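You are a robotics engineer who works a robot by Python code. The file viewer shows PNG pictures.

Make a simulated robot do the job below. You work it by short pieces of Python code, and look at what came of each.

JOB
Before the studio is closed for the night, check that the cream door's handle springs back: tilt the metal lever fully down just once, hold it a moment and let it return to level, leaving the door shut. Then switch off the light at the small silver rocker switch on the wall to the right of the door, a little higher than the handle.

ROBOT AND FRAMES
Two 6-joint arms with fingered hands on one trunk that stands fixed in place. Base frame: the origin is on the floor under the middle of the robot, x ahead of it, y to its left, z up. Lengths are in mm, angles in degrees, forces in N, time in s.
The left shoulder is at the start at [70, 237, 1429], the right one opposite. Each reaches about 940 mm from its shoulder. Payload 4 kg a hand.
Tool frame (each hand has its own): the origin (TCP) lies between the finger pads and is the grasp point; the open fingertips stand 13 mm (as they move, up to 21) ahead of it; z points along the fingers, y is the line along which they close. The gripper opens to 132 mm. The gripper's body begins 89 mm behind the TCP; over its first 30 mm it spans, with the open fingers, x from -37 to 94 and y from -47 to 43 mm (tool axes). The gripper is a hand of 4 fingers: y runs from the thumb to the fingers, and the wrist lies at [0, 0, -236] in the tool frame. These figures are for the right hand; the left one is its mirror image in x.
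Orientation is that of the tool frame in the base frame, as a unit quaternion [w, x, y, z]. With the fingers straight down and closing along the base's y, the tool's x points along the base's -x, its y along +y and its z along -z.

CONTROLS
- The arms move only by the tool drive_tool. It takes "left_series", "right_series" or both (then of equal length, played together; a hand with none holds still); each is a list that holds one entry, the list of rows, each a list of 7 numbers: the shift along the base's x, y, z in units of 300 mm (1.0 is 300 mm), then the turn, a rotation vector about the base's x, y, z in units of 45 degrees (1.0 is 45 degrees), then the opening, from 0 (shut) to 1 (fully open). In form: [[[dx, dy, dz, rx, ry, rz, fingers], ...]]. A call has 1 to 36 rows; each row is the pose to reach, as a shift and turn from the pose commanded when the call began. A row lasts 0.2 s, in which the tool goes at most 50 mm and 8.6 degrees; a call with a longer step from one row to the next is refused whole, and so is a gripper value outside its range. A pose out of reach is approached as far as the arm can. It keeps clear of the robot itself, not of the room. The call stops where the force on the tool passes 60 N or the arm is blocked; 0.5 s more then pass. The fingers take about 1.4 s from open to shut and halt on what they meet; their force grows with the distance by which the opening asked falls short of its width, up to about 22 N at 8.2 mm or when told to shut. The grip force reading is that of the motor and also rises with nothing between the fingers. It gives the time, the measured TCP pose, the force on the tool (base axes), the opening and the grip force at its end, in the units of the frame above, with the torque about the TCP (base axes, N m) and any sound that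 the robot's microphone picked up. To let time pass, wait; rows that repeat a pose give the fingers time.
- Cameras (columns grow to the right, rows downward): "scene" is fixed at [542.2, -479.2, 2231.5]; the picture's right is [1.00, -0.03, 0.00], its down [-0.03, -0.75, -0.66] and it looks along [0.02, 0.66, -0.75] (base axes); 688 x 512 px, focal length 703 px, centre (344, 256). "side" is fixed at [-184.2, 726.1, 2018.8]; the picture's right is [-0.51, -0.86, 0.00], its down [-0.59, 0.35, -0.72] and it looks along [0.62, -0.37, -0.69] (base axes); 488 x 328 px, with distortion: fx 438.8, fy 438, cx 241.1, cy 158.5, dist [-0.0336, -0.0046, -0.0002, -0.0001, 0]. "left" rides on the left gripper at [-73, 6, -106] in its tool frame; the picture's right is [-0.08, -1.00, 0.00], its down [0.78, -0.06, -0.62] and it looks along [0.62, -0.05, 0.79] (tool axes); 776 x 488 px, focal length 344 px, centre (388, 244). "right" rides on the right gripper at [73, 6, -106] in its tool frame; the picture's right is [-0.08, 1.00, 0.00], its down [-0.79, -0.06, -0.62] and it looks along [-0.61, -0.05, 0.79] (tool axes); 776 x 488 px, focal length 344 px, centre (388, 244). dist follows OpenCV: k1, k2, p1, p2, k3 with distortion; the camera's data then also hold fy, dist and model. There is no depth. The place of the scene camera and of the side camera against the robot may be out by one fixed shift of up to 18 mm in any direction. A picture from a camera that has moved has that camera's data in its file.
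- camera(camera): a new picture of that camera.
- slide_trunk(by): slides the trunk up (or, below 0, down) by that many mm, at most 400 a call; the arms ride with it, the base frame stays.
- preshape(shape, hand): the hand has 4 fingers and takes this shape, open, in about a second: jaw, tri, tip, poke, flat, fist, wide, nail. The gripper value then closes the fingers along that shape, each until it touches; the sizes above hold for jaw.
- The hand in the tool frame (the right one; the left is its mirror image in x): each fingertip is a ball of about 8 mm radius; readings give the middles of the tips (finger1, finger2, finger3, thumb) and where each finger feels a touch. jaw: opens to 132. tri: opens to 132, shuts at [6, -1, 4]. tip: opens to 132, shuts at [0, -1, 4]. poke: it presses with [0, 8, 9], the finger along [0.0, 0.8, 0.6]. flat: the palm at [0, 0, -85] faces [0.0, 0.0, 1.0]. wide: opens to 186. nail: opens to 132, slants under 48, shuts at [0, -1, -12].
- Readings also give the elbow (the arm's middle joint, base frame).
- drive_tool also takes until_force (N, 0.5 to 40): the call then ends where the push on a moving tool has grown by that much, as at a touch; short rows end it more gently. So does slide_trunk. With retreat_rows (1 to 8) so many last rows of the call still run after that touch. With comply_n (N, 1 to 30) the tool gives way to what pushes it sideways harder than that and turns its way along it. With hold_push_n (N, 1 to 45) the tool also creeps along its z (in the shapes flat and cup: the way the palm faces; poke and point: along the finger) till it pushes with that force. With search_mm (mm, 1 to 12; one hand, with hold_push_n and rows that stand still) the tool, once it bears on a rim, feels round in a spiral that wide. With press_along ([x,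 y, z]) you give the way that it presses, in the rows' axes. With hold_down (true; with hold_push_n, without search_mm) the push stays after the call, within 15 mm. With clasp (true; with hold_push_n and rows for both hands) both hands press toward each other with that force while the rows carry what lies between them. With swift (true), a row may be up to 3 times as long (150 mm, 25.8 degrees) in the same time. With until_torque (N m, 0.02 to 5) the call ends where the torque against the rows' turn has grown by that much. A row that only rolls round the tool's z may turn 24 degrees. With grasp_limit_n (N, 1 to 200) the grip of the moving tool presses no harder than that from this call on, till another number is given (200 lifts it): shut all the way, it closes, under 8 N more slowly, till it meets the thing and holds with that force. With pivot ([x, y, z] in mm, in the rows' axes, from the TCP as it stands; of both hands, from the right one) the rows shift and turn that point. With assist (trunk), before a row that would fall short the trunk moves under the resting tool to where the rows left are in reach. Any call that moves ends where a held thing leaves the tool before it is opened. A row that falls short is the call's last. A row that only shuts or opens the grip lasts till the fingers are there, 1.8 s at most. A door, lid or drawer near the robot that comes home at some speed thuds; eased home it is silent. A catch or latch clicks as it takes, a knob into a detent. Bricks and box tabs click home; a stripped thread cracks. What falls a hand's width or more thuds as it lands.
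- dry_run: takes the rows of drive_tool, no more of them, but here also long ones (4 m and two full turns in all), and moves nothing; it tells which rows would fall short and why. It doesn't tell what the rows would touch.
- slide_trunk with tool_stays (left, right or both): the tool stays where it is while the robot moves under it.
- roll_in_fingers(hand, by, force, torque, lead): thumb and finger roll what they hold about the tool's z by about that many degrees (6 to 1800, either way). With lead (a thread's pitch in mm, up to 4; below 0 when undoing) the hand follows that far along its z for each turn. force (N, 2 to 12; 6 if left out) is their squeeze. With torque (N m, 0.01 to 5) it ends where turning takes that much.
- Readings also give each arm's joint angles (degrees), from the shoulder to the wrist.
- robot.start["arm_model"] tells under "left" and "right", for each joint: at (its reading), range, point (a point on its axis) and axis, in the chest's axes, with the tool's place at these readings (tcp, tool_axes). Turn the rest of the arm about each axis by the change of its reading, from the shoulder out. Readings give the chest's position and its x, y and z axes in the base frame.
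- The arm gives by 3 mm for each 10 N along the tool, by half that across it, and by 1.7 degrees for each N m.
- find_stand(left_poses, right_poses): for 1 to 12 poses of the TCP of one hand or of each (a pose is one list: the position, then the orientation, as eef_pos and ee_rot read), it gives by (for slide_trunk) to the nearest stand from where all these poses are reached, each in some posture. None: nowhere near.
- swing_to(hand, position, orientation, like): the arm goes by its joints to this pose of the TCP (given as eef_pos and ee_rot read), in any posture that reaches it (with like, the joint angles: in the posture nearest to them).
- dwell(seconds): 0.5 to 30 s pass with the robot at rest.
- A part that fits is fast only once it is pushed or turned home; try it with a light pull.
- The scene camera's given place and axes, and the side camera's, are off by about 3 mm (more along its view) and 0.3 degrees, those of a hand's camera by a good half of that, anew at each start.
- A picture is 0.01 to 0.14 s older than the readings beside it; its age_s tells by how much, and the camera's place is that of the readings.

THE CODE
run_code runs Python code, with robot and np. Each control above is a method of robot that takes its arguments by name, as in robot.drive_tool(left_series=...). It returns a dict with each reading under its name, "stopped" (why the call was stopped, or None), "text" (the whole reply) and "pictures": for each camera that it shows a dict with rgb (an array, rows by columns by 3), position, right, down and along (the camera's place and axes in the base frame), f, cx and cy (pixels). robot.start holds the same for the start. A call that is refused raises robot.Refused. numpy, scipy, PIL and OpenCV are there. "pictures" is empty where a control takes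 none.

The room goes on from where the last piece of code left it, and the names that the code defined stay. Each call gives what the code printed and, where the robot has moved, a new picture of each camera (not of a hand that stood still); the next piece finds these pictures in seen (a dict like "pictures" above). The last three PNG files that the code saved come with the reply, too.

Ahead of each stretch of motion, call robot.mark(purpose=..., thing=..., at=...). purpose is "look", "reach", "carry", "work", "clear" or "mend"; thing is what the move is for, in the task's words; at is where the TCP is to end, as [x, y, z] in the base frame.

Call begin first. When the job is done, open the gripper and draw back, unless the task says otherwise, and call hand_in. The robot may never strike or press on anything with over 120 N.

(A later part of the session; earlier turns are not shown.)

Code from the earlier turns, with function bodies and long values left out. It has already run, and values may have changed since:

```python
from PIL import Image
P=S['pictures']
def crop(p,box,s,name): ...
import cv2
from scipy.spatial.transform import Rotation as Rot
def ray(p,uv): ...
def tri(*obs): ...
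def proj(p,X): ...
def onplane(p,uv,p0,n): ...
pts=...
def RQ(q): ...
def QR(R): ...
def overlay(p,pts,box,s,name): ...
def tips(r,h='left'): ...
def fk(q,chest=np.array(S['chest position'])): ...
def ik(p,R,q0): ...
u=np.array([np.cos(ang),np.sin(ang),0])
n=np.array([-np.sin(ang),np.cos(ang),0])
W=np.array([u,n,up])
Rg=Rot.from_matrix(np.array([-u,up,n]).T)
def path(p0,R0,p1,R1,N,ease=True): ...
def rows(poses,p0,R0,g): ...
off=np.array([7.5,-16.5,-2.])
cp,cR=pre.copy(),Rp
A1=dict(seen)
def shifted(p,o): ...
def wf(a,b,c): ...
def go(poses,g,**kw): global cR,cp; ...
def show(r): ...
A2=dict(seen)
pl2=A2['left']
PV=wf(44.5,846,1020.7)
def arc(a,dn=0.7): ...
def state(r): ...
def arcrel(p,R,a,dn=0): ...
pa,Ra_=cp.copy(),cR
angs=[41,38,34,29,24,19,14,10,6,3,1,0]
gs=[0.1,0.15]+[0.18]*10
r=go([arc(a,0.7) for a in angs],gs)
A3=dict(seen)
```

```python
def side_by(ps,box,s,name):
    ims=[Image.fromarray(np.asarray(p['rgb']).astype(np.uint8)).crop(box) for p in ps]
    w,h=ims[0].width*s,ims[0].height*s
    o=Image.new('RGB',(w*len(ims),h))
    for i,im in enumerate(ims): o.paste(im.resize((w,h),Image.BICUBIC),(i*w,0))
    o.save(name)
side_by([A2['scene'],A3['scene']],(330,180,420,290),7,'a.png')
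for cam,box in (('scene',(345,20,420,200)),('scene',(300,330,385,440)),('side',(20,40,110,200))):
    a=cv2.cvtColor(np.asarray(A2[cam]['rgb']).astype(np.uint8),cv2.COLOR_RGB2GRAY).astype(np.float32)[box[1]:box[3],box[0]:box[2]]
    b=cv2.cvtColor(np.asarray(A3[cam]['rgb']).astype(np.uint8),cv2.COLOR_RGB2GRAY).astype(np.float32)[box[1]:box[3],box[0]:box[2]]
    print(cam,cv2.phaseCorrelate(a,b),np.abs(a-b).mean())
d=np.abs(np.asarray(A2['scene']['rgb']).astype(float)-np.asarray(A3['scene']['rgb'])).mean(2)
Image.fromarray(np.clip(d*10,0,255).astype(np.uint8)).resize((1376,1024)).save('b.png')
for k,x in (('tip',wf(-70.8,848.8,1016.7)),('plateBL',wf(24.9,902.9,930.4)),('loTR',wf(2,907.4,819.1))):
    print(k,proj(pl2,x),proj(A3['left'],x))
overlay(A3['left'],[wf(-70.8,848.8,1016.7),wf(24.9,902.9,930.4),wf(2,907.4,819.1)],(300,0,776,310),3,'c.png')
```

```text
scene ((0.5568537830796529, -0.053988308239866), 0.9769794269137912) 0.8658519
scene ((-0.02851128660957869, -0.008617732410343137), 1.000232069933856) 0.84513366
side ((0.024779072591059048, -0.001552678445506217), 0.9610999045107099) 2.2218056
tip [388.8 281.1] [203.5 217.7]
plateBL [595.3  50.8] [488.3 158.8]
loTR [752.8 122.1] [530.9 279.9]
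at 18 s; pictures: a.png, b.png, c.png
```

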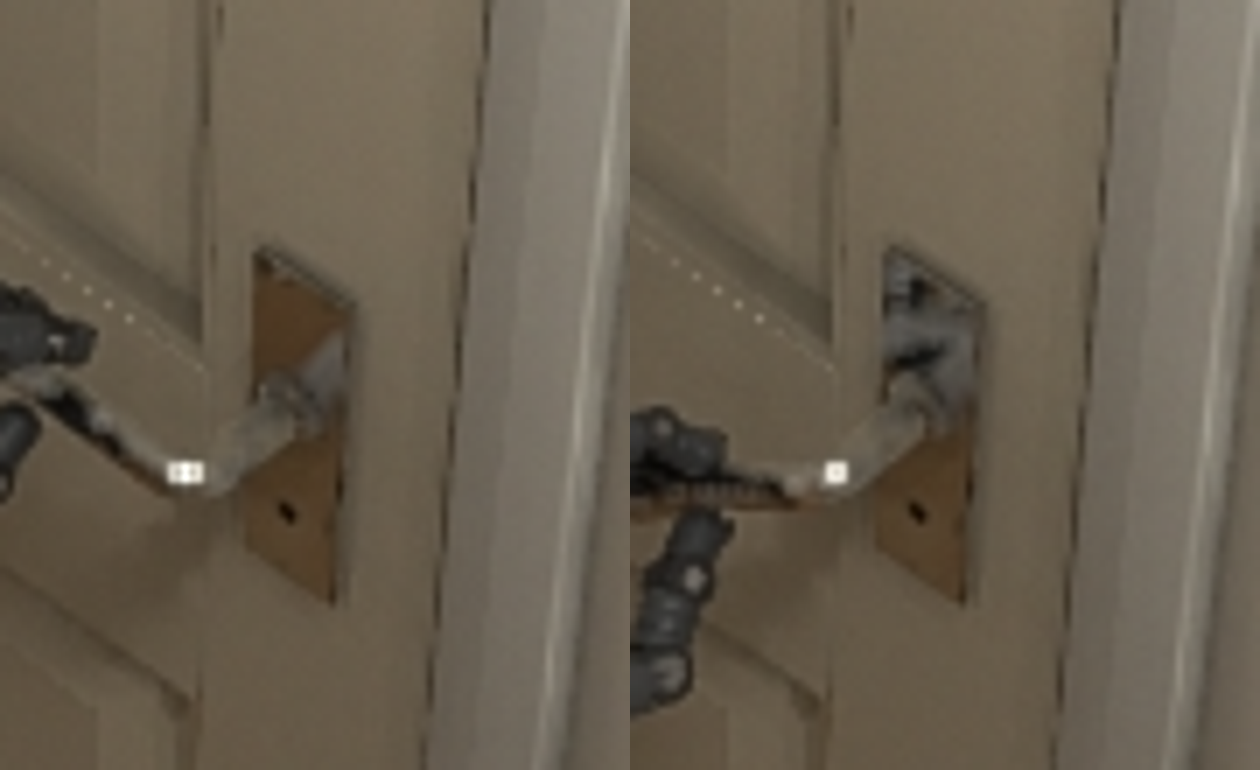

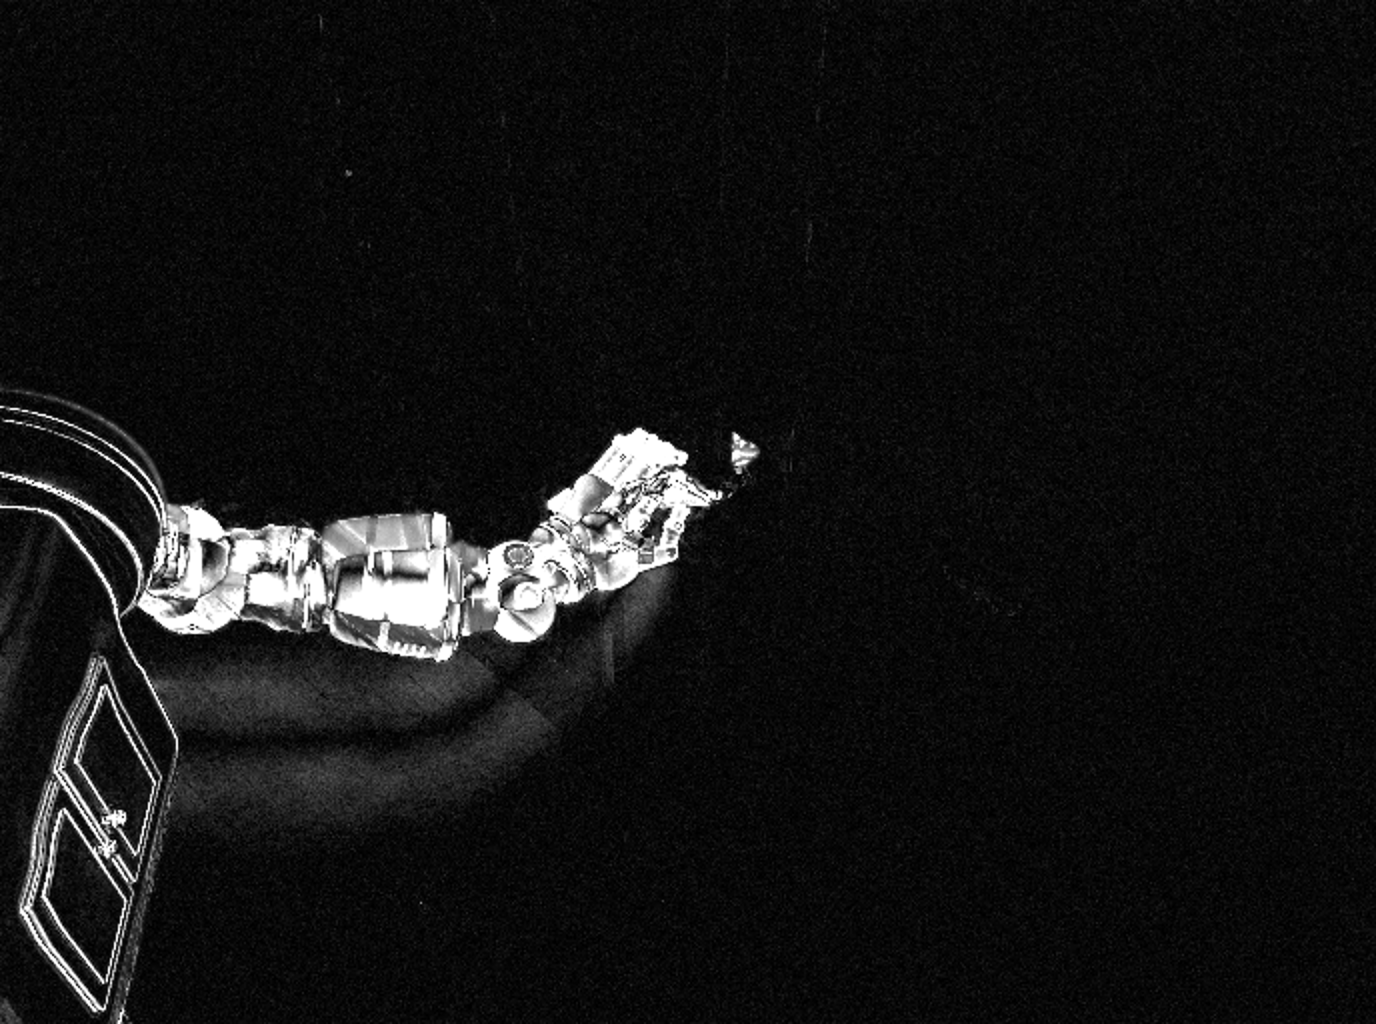

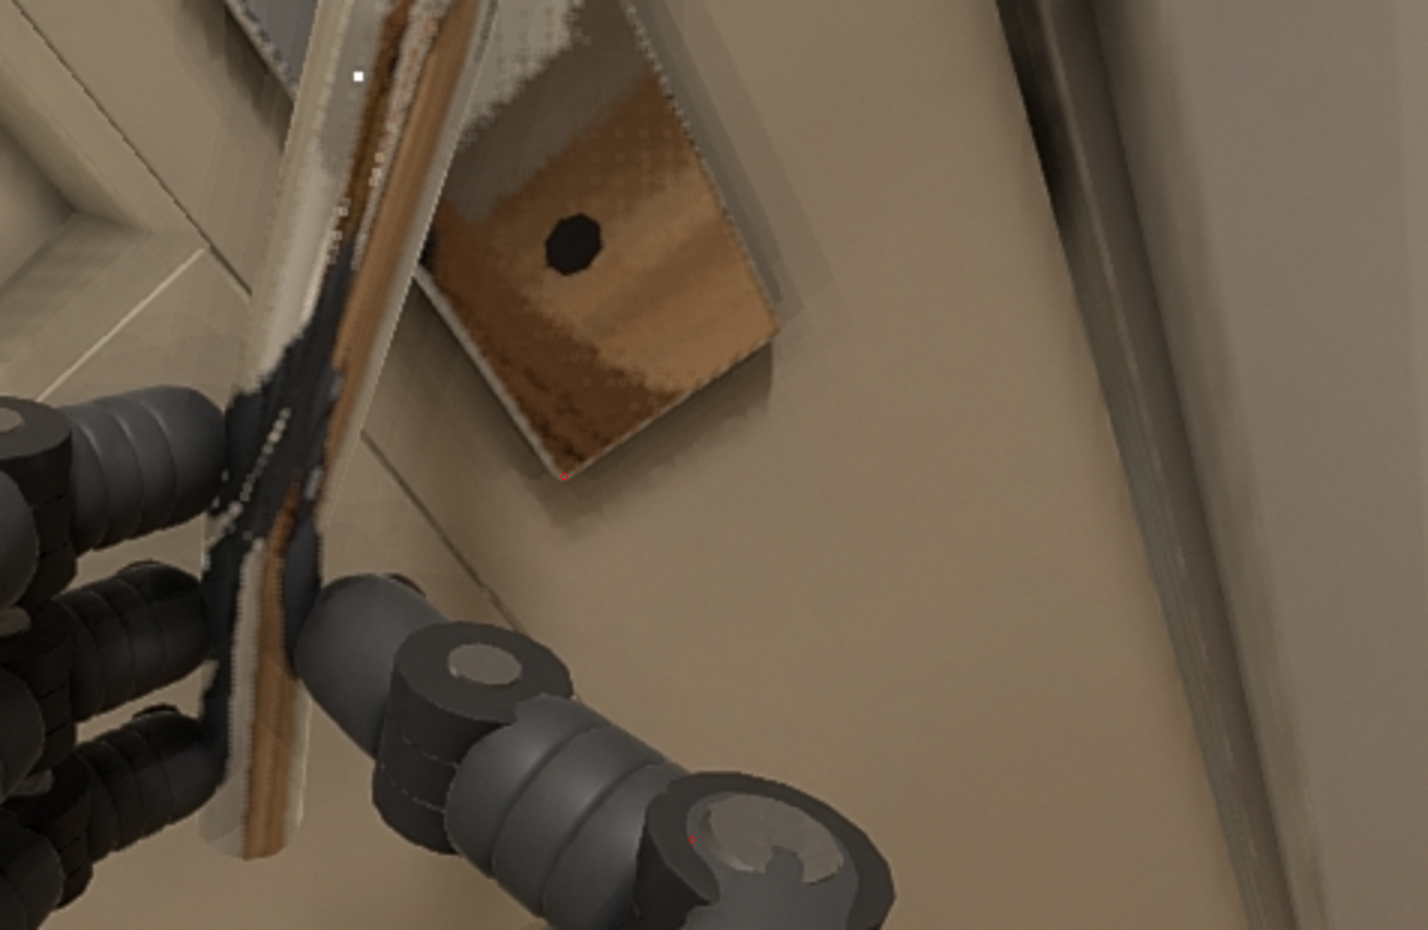

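```python
A4=dict(seen)
side_by([A2['scene'],A4['scene']],(330,180,420,290),7,'a.png')
d=np.abs(np.asarray(A2['scene']['rgb']).astype(float)-np.asarray(A4['scene']['rgb'])).mean(2)
Image.fromarray(np.clip(d*10,0,255).astype(np.uint8)).save('b.png')
overlay(A4['left'],[wf(-70.8,848.8,1016.7),wf(24.9,902.9,930.4),wf(2,907.4,819.1)],(300,0,776,310),3,'c.png')
SW=wf(365.5,873,1156)
for pitch in (0,15,30,45,53):
    Rs=Rot.from_rotvec(-u*np.radians(pitch))*Rg
    q,e=ik(SW-Rs.apply([0,8,9]),Rs,[20,10,0,80,-50,-50,90]);print(pitch,q,round(e,1),W@fk(q)[2][5],fk(q)[2][3])
```

```text
0 [ 50.5  -3.4   0.   31.6 -98.9 -49.4 100.3] 0.0 [ 365.5  627.6 1148. ] [ 365.2  216.  1225.3]
15 [ 49.2  -3.2   0.   44.7 -69.3 -51.5  72.1] 0.0 [ 365.5  633.9 1211.8] [ 360.6  217.1 1218.7]
30 [ 54.   -1.8   0.   46.  -48.  -60.5  56.2] 0.0 [ 365.5  656.5 1271.8] [ 377.2  226.4 1243.1]
45 [ 63.2   0.7   0.   36.8 -32.4 -68.6  48.9] 0.0 [ 365.5  693.8 1323.9] [ 403.1  241.7 1295. ]
53 [ 72.1   2.2   0.   22.9 -26.  -68.8  47.9] 0.0 [ 365.5  719.  1347.2] [ 419.5  250.9 1348.3]
at 18 s; pictures: a.png, b.png, c.png
```

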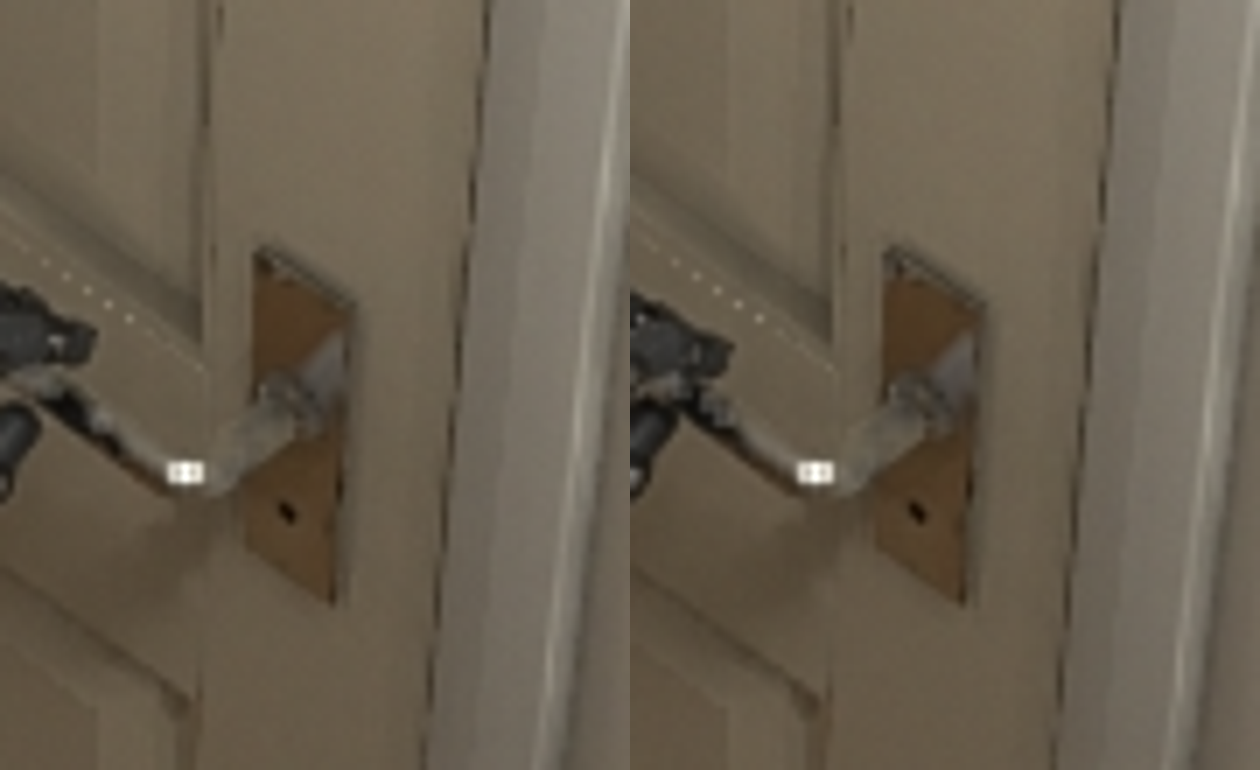

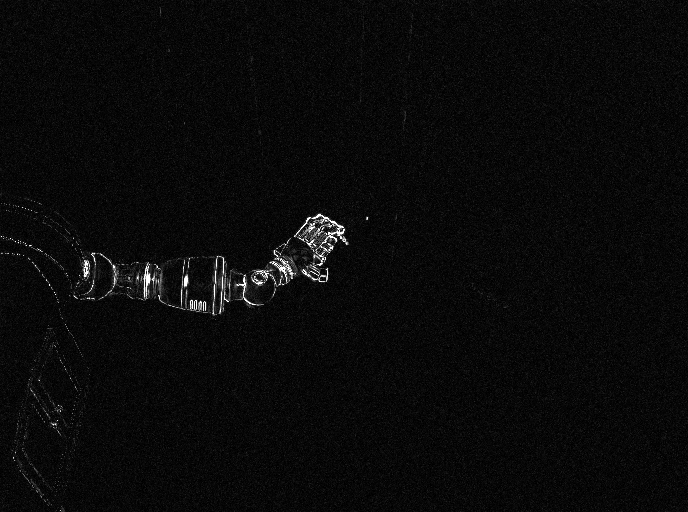

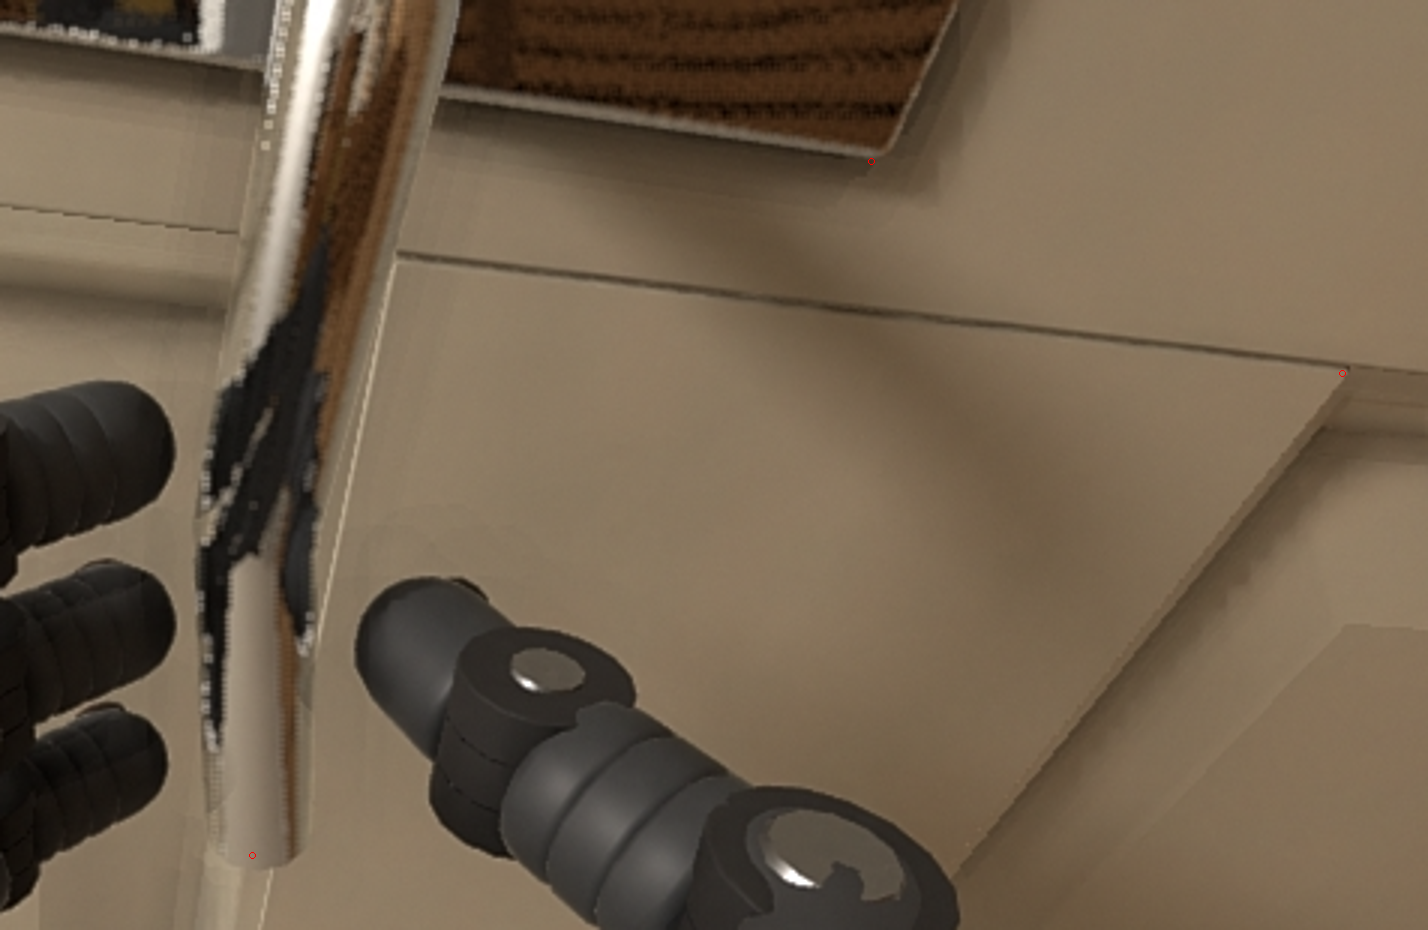

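```python
back=wf(-28,778,1027)
robot.mark(purpose='clear',thing="the door's metal lever",at=[float(v) for v in back])
pa=cp.copy()
r=go([(pa+(back-pa)*s,cR) for s in (0.08,0.35,0.72,1.0)],[0.27,0.35,0.4,0.4])
Rs=Rot.from_rotvec(-u*np.radians(30))*Rg
tipoff=np.array([0,8,9.])
preS=wf(365.5,805,1155)-Rs.apply(tipoff)
robot.mark(purpose='reach',thing="the silver rocker switch",at=[float(v) for v in preS])
r=robot.preshape(shape='poke',hand='left');show(r)
ps=path(cp,cR,preS,Rs,13)
ps=[(p-n*25*np.sin(np.pi*(i+1)/13),R) for i,(p,R) in enumerate(ps)]
dr=robot.dry_run(left_series=rows(ps,cp,cR,1.0))['text'];print(dr)
if 'every row is in reach' in dr:
    r=go(ps,1.0)
    print([W@t for t in tips(r)])
```

```text
clock: 19.4
left_eef_pos: [520.0, 578.9, 1027.6]
left_ee_rot: [0.266, 0.254, 0.694, 0.619]
left_contact_force: [-0.2, 0.1, -1.0]
left_wrist_torque: [0.01, 0.0, -0.01]
left_width: 51.9
left_finger_force: 0.1
left_shape: jaw
left_fingertips: [[-22.9, 33.8, 6.2], [0.2, 33.7, 4.5], [22.9, 33.7, 4.5], [-0.8, -36.1, 3.9]]
left_joint angles: [-14.5, 30.3, 0.0, 98.1, -59.6, -50.4, 98.3]
left_elbow: [22.0, 416.9, 1121.2]
left joints allow a turn about the tool's z of: [270.0, -70.0]
stopped None | wall frame TCP [ -28.1  777.6 1027.6] F [-0.2 -0.1 -1. ] T*100 [ 0.7  0.7 -1. ]
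clock: 21.0
left_eef_pos: [520.4, 579.9, 1027.2]
left_ee_rot: [0.266, 0.254, 0.694, 0.619]
left_contact_force: [0.4, 0.4, 0.4]
left_wrist_torque: [-0.03, -0.01, 0.03]
left_width: 0.0
left_finger_force: 0.1
left_shape: poke
left_fingertips: [[-23.1, 9.1, -29.8], [-1.0, 10.7, -28.8], [22.7, 8.9, -29.7], [-0.7, 5.3, 3.2]]
left_joint angles: [-14.3, 30.2, 0.0, 97.9, -59.8, -50.3, 98.4]
left_elbow: [25.8, 416.8, 1121.1]
stopped None | wall frame TCP [ -28.5  778.6 1027.2] F [0.  0.6 0.4] T*100 [-1.5 -2.8  3. ]
every row is in reach
left fingertips at the last pose, as now bent (base frame): [[815.0, 286.0, 1175.0], [801.0, 304.0, 1176.0], [782.0, 318.0, 1175.0], [817.0, 321.0, 1155.0]]
clock: 24.1
left_eef_pos: [813.7, 317.5, 1151.3]
left_ee_rot: [0.189, 0.327, 0.803, 0.461]
left_contact_force: [0.6, 0.8, 0.1]
left_wrist_torque: [0.01, 0.02, -0.01]
left_width: 0.0
left_finger_force: 0.1
left_shape: poke
left_fingertips: [[-23.8, 10.6, -33.9], [0.1, 11.4, -32.8], [22.6, 10.5, -32.7], [-0.1, 0.2, 1.9]]
left_joint angles: [43.5, -7.0, 0.0, 65.0, -50.0, -67.8, 50.4]
left_elbow: [340.0, 192.2, 1193.5]
left joints allow a turn about the tool's z of: [220.0, -120.0]
stopped None | wall frame TCP [ 364.8  793.6 1151.3] F [-0.1  1.   0.1] T*100 [-0.7  2.1 -1. ]
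[array([ 388.4,  769.5, 1177.6]), array([ 364.5,  771. , 1177.7]), array([ 342. ,  770.8, 1176.8]), array([ 364.9,  795.4, 1150.5])]
at 24 s; pictures: scene, left, side
```

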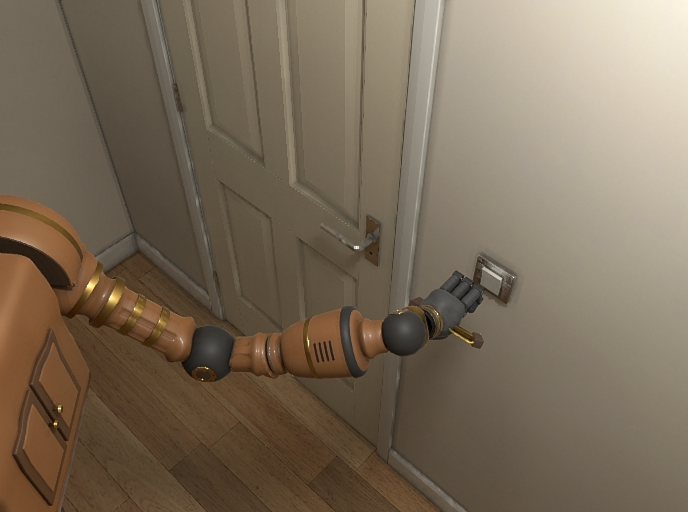

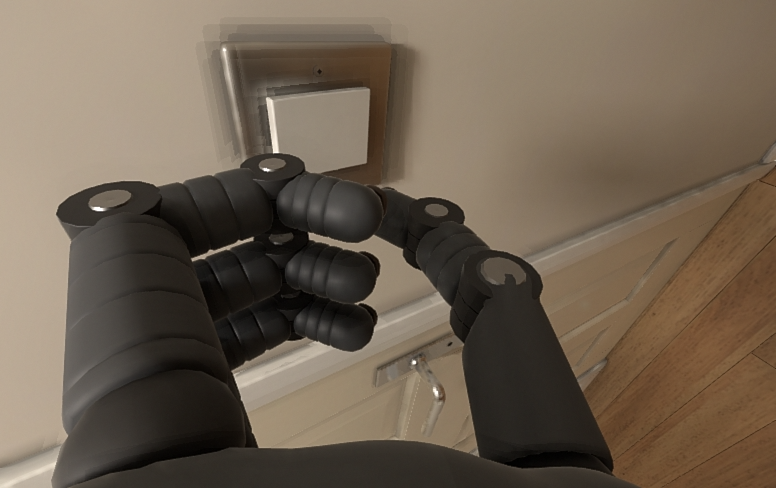

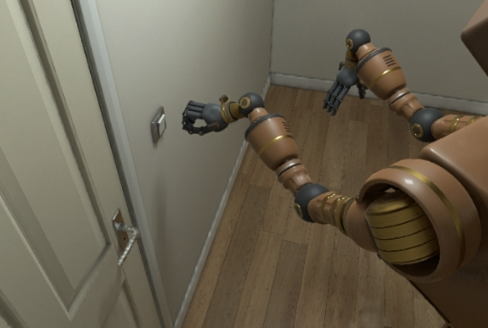

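```python
A5=dict(seen);pl5=A5['left']
crop(pl5,(205,20,425,210),6,'a.png')
crop(A5['side'],(140,85,240,150),12,'b.png')
print(W@pl5['position'])
```

```text
[ 436.3  704.1 1210.3]
at 24 s; pictures: a.png, b.png
```

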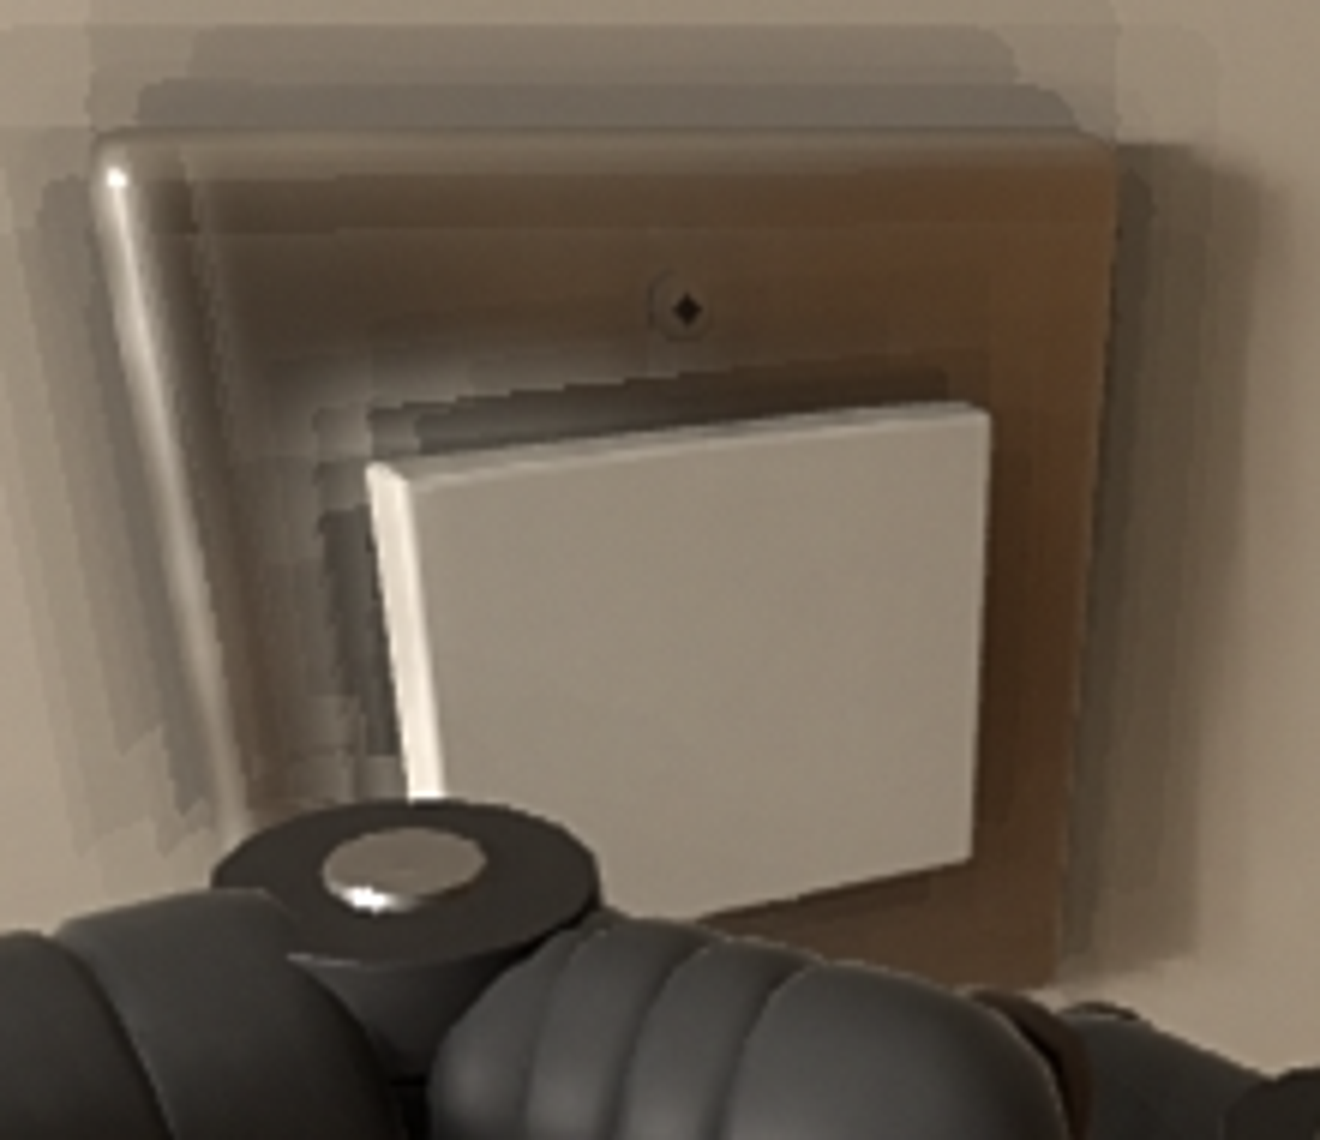

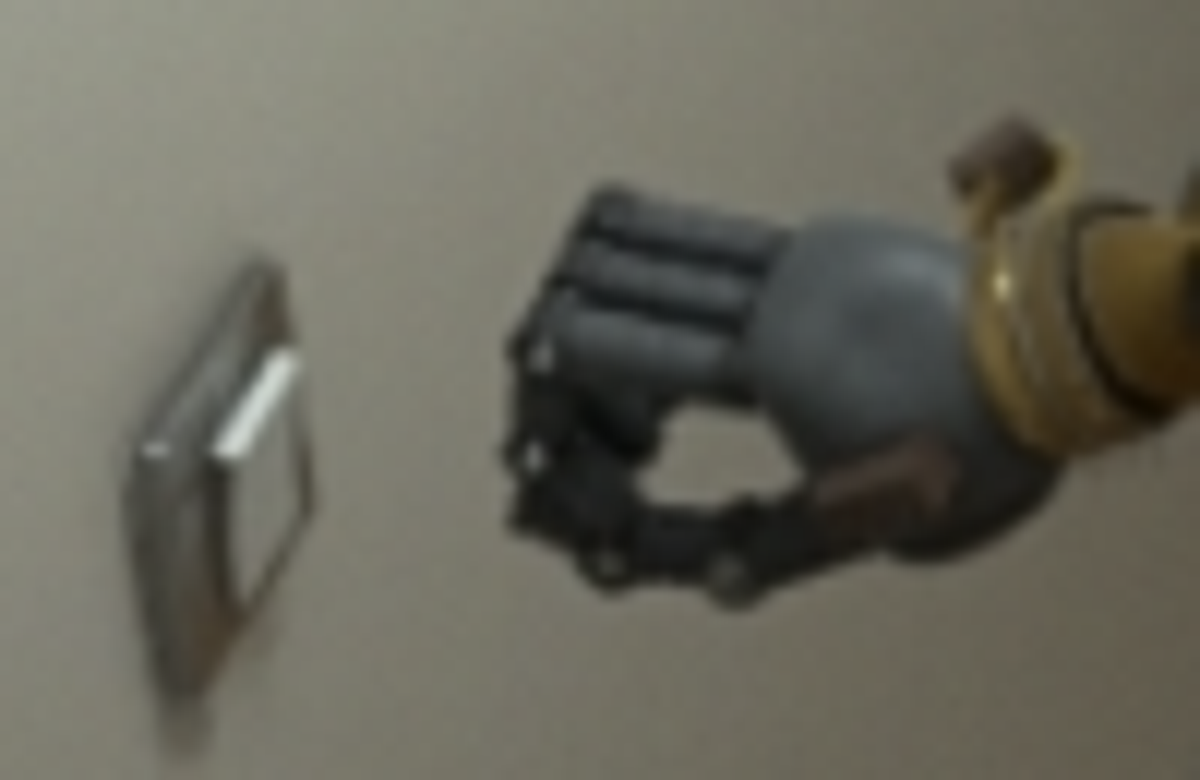

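```python
def h5(a): return (205+a[0]/6,20+a[1]/6)
o2=off+np.array([0,0,-5.])
sc0=shifted(P['scene'],o2);sd0=shifted(P['side'],o2)
for k,a in (('rTR',(412,490)),('rBR',(990,420)),('rBL',(972,858)),('sTR',(118,178))):
    x,e=tri((pl5,h5(a)),(sc0,pts[k][0]),(sd0,pts[k][1]));print(k,W@x,e)
# tilt: right edge of the rocker lies in a plane u=const
for uu in (386,387.5,389):
    print(uu,[W@onplane(pl5,h5(a),u*uu,u) for a in ((412,490),(990,420))])
for uu in (405,407):
    print('plate',uu,[W@onplane(pl5,h5(a),u*uu,u) for a in ((118,135),(1090,135))])
# knuckles of finger1 (tool x=-23-9)
Rm=RQ(r['left_ee_rot']);pm=np.array(r['left_eef_pos'])
for k,uv in (('PIP',(110,201)),('DIP',(272,164))):
    x=onplane(pl5,uv,pm+Rm.apply([-32,0,0]),Rm.apply([1,0,0]));print(k,Rm.inv().apply(x-pm),W@x)
```

```text
rTR [ 386.3  871.8 1167. ] [2.2, 0.9, 2.9]
rBR [ 387.9  873.3 1117.2] [1.3, 1.5, 2.3]
rBL [ 344.4  875.9 1115.1] [2.1, 1.5, 2.8]
sTR [ 405.1  883.  1181.8] [2.9, 0.4, 3.2]
386 [array([ 386. ,  876.4, 1167.9]), array([ 386. ,  884.3, 1112.1])]
387.5 [array([ 387.5,  871.2, 1169.1]), array([ 387.5,  879. , 1115. ])]
389 [array([ 389. ,  866.1, 1170.4]), array([ 389. ,  873.6, 1117.9])]
plate 405 [array([ 405. ,  912.5, 1179.3]), array([ 405. ,  912.2, 1086.7])]
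plate 407 [array([ 407. ,  899.2, 1181.3]), array([ 407. ,  898.9, 1094.5])]
PIP [-32.   59.1 -46.4] [ 396.6  783.1 1225.8]
DIP [-32.   32.4 -24.9] [ 396.7  788.3 1191.9]
at 24 s; pictures: none, as the robot has not moved
```

```python
ball=tips(r)[3];d0=cp-ball
near=wf(365.5,852,1158.5)+d0
robot.mark(purpose='reach',thing="the silver rocker switch",at=[float(v) for v in near])
pa=cp.copy()
r=go([(pa+(near-pa)*s,cR) for s in (0.25,0.6,0.87,1.0)],1.0)
if np.linalg.norm(r['left_contact_force'])<3:
    robot.mark(purpose='work',thing="the silver rocker switch",at=[float(v) for v in near+n*20])
    r=go([(near+n*s,cR) for s in (4,8,11,13.5,16,18,20,22,24,26)],1.0,until_force=7)
    print([W@t for t in tips(r)])
```

```text
clock: 25.5
left_eef_pos: [854.8, 357.1, 1159.6]
left_ee_rot: [0.189, 0.327, 0.803, 0.461]
left_contact_force: [0.8, 0.2, 0.7]
left_wrist_torque: [0.03, -0.04, 0.0]
left_width: 0.0
left_finger_force: 0.0
left_shape: poke
left_fingertips: [[-23.8, 10.6, -33.9], [0.1, 11.4, -32.8], [22.6, 10.5, -32.7], [-0.1, 0.2, 1.9]]
left_joint angles: [51.9, -2.4, 0.0, 51.1, -46.9, -62.7, 53.5]
left_elbow: [371.1, 222.9, 1231.8]
left joints allow a turn about the tool's z of: [220.0, -110.0]
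stopped None | wall frame TCP [ 366.8  850.7 1159.6] F [0.4 0.7 0.7] T*100 [ 4.9 -0.8  0. ]
clock: 27.3
left_eef_pos: [862.5, 366.8, 1161.1]
left_ee_rot: [0.189, 0.327, 0.803, 0.461]
left_contact_force: [-2.0, -0.5, -0.2]
left_wrist_torque: [0.03, 0.03, 0.02]
left_width: 0.0
left_finger_force: 0.1
left_shape: poke
left_fingertips: [[-23.8, 10.6, -33.9], [0.1, 11.4, -32.8], [22.6, 10.5, -32.7], [-0.1, 0.2, 1.9]]
left_touch: [-, -, -, [-6.1, 3.3, 14.1]]
left_joint angles: [54.0, -1.4, 0.0, 47.2, -46.6, -61.0, 54.5]
left_elbow: [379.4, 228.4, 1246.6]
left joints allow a turn about the tool's z of: [220.0, -110.0]
heard: click
stopped in row 7 (left hand): the force on the tool changed by as much as was asked; the commanded pose now lies on the row's line, as far along as the tool got
stopped stopped in row 7 (left hand): the force on the tool changed by as much as was asked; the commanded pose now lies on the row's line, as far along as the tool got | wall frame TCP [ 365.6  863.  1161.1] F [-1.1 -1.7 -0.2] T*100 [0.1 4.2 2. ]
[array([ 389.2,  838.9, 1187.4]), array([ 365.3,  840.4, 1187.5]), array([ 342.8,  840.2, 1186.6]), array([ 365.7,  864.7, 1160.3])]
at 27 s; pictures: scene, left, side
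```

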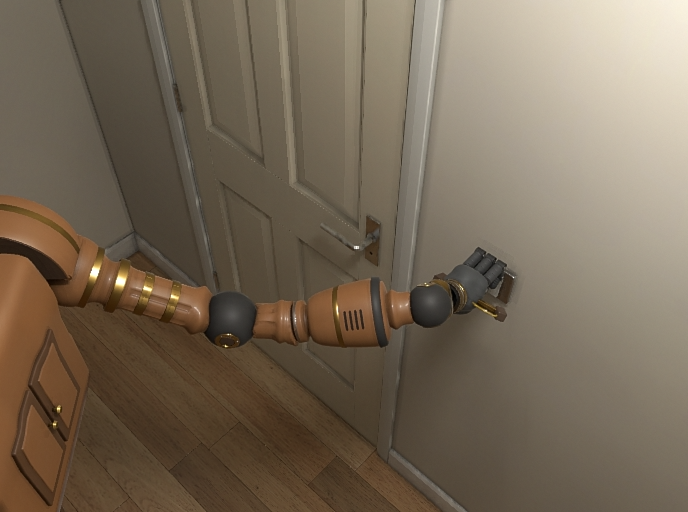

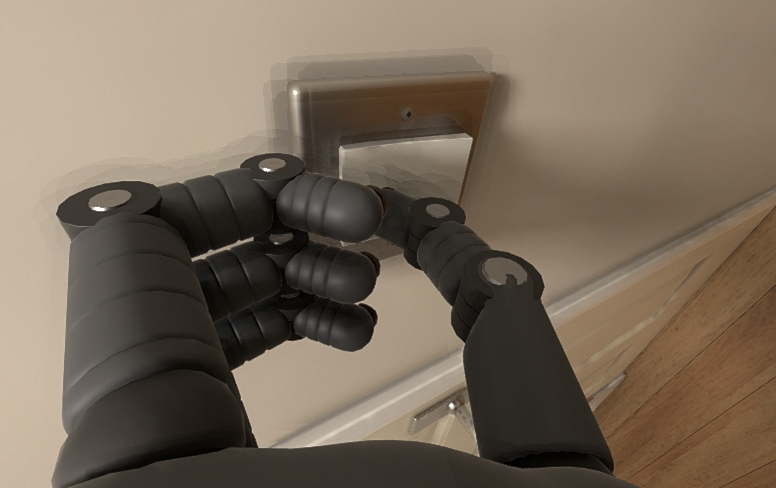

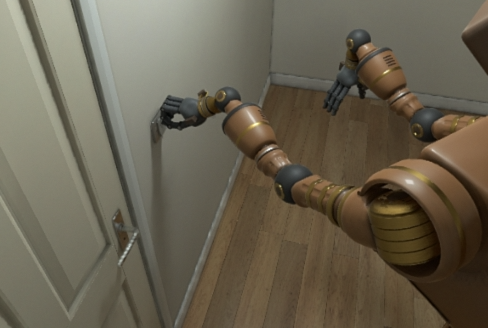

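```python
A6=dict(seen);pl6=A6['left']
crop(pl6,(280,55,510,275),5,'a.png')
for cam in ('scene','side'):
    a=np.asarray(A5[cam]['rgb']).astype(float);b=np.asarray(A6[cam]['rgb']).astype(float)
    print(cam,a.mean((0,1)),b.mean((0,1)),a[:60,-100:].mean((0,1)),b[:60,-100:].mean((0,1)))
for uu in (386,387.5,389):
    print(uu,[W@onplane(pl6,a,u*uu,u) for a in ((343,149),(472,138))])
for uu in (405,407,409):
    print('plate',uu,[W@onplane(pl6,a,u*uu,u) for a in ((293,82),(490,72))])
print('screw',W@tri((pl5,h5((686,310))),(pl6,(408,115)))[0])
```

```text
scene [121.5 107.1  88.6] [117.9 104.2  86.5] [236.3 226.6 207.2] [234.9 225.3 206.3]
side [105.4  97.7  80.8] [105.2  97.6  80.8] [102.7  98.1  85.3] [104.7 100.7  87.9]
386 [array([ 386. ,  889.8, 1166.4]), array([ 386. ,  881.6, 1108. ])]
387.5 [array([ 387.5,  886.5, 1167.9]), array([ 387.5,  878.5, 1111.1])]
389 [array([ 389. ,  883.2, 1169.3]), array([ 389. ,  875.5, 1114.2])]
plate 405 [array([ 405. ,  913.1, 1176.5]), array([ 405. ,  912.8, 1073.8])]
plate 407 [array([ 407. ,  904.9, 1179. ]), array([ 407. ,  904.6, 1082.3])]
plate 409 [array([ 409. ,  896.7, 1181.5]), array([ 409. ,  896.5, 1090.9])]
screw [ 396.5  887.  1140.1]
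at 27 s; pictures: a.png
```

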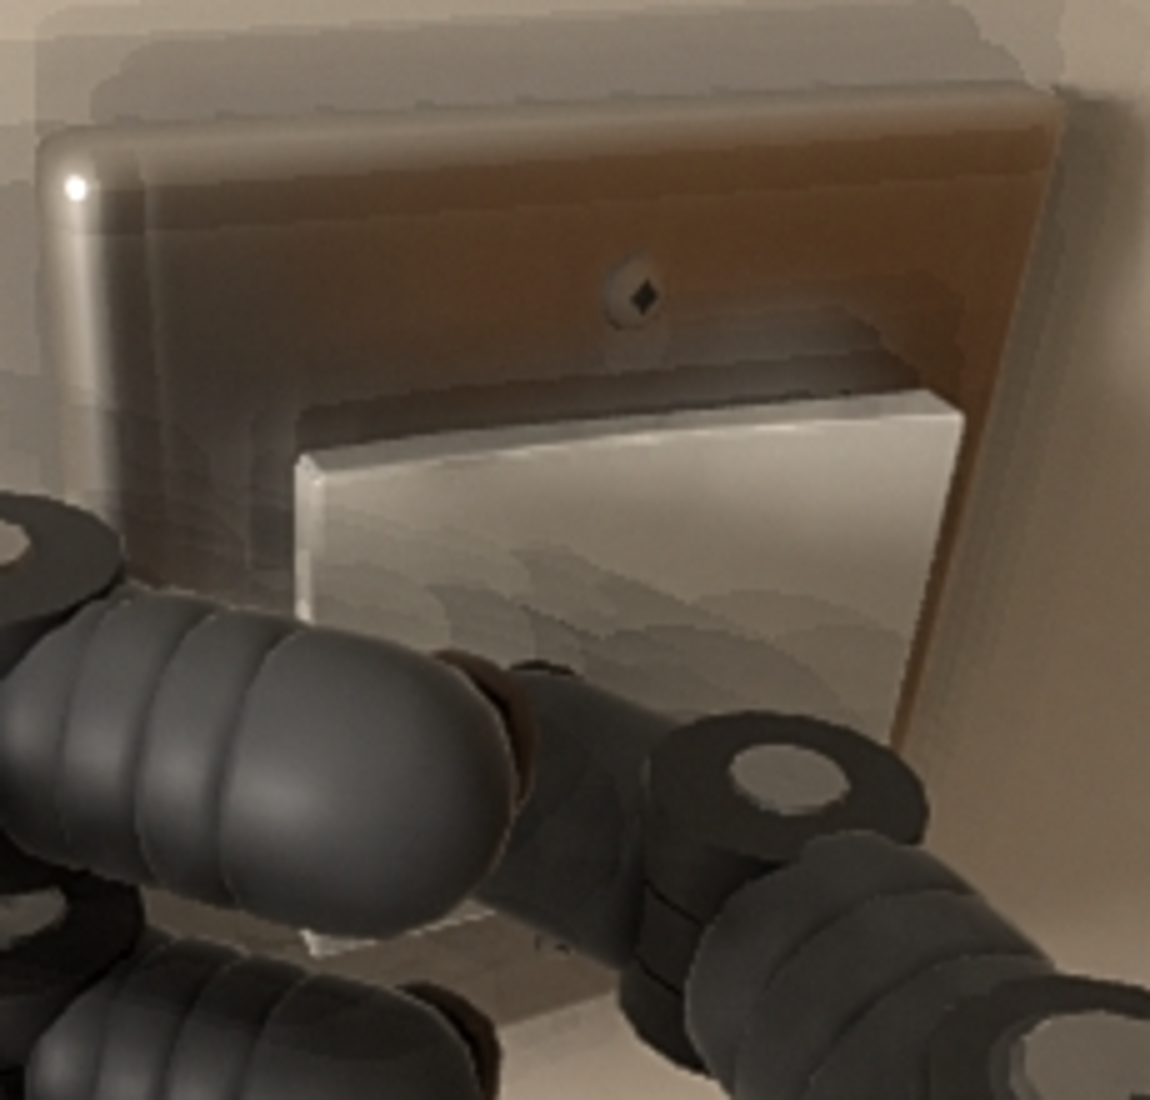

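```python
pa=cp.copy();end=pa-n*150
robot.mark(purpose='clear',thing="the silver rocker switch",at=[float(v) for v in end])
r=go([(pa+(end-pa)*s,cR) for s in (0.08,0.27,0.52,0.76,0.93,1.0)],1.0)
r=robot.preshape(shape='jaw',hand='left');show(r)
```

```text
clock: 29.6
left_eef_pos: [763.6, 264.4, 1160.7]
left_ee_rot: [0.189, 0.326, 0.804, 0.46]
left_contact_force: [-0.4, -0.6, -0.1]
left_wrist_torque: [-0.01, 0.01, 0.01]
left_width: 0.0
left_finger_force: 0.1
left_shape: poke
left_fingertips: [[-23.8, 10.6, -33.9], [0.1, 11.4, -32.8], [22.6, 10.5, -32.7], [-0.1, 0.2, 1.9]]
left_joint angles: [35.9, -14.9, 0.0, 78.2, -56.5, -72.2, 46.5]
left_elbow: [300.3, 146.2, 1167.1]
left hand out of reach, approached as far as the arm can: row 6 (row 6: the arm would meet the robot's body; short by 7.0 mm and 0.0 degrees)
left joints allow a turn about the tool's z of: [210.0, -120.0]
stopped None | wall frame TCP [ 365.6  720.6 1160.7] F [ 0.1 -0.7 -0.1] T*100 [-1.4  0.   1. ]
clock: 30.5
left_eef_pos: [763.5, 264.2, 1160.6]
left_ee_rot: [0.189, 0.326, 0.804, 0.46]
left_contact_force: [0.7, 0.4, -0.2]
left_wrist_torque: [0.01, 0.04, -0.02]
left_width: 130.9
left_finger_force: 0.1
left_shape: jaw
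left_fingertips: [[-22.4, 71.1, 5.8], [0.4, 72.0, 5.7], [22.8, 71.9, 5.7], [-0.4, -68.9, 6.0]]
left_joint angles: [35.9, -15.0, 0.0, 78.2, -56.5, -72.2, 46.5]
left_elbow: [300.3, 146.2, 1167.1]
stopped None | wall frame TCP [ 365.7  720.4 1160.6] F [ 0.2  0.8 -0.2] T*100 [-2.1  3.6 -2. ]
at 31 s; pictures: scene, left, side
```

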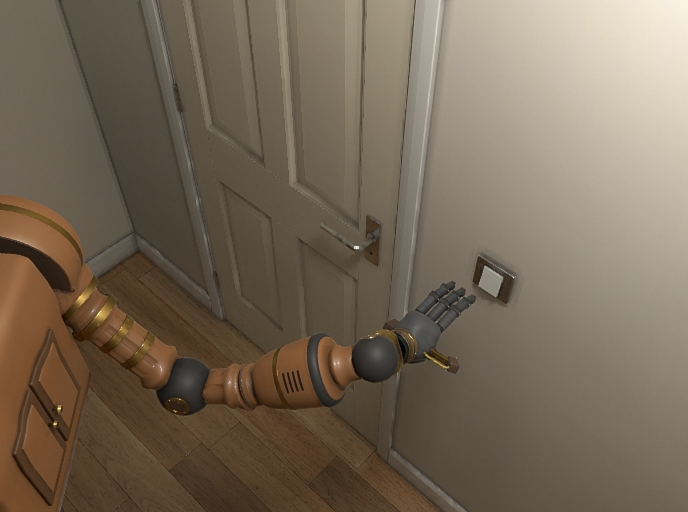

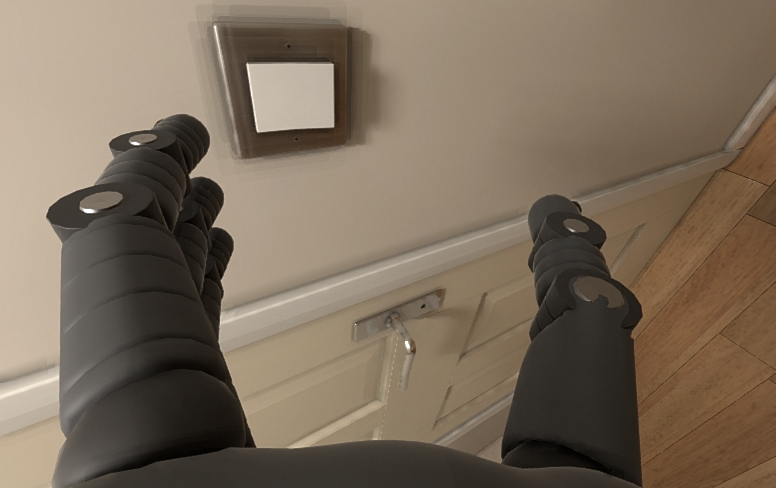

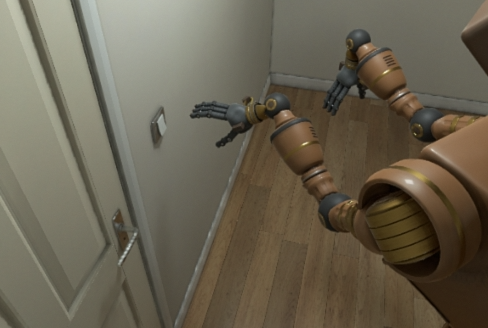

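```python
A7=dict(seen)
side_by([P['scene'],A7['scene']],(465,245,525,310),10,'a.png')
side_by([A1['scene'],A7['scene']],(315,195,420,280),6,'b.png')
print([W@onplane(A7['left'],a,u*387.5,u) for a in ((248,64),(333,63))])
print('mean brightness start/now',np.asarray(P['scene']['rgb'])[:200,450:].mean(),np.asarray(A7['scene']['rgb'])[:200,450:].mean())
```

```text
[array([ 387.5,  884.2, 1168.5]), array([ 387.5,  880.2, 1112.1])]
mean brightness start/now 185.11738795518207 183.4059593837535
at 31 s; pictures: a.png, b.png
```

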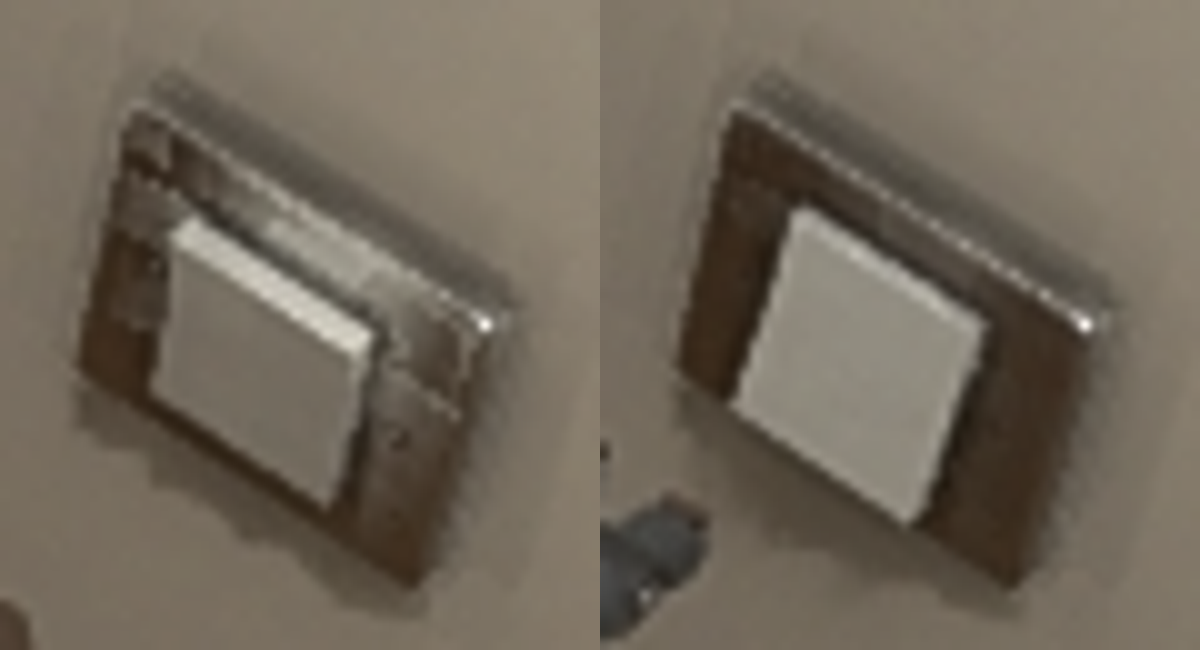

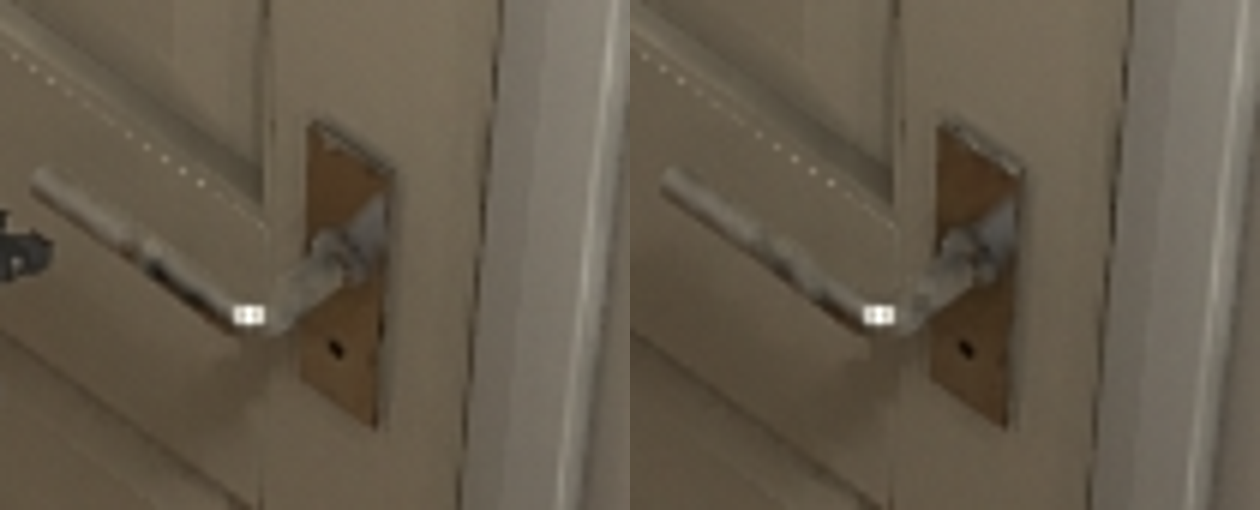

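Request:
hand_in()

```text
Handed in.
```

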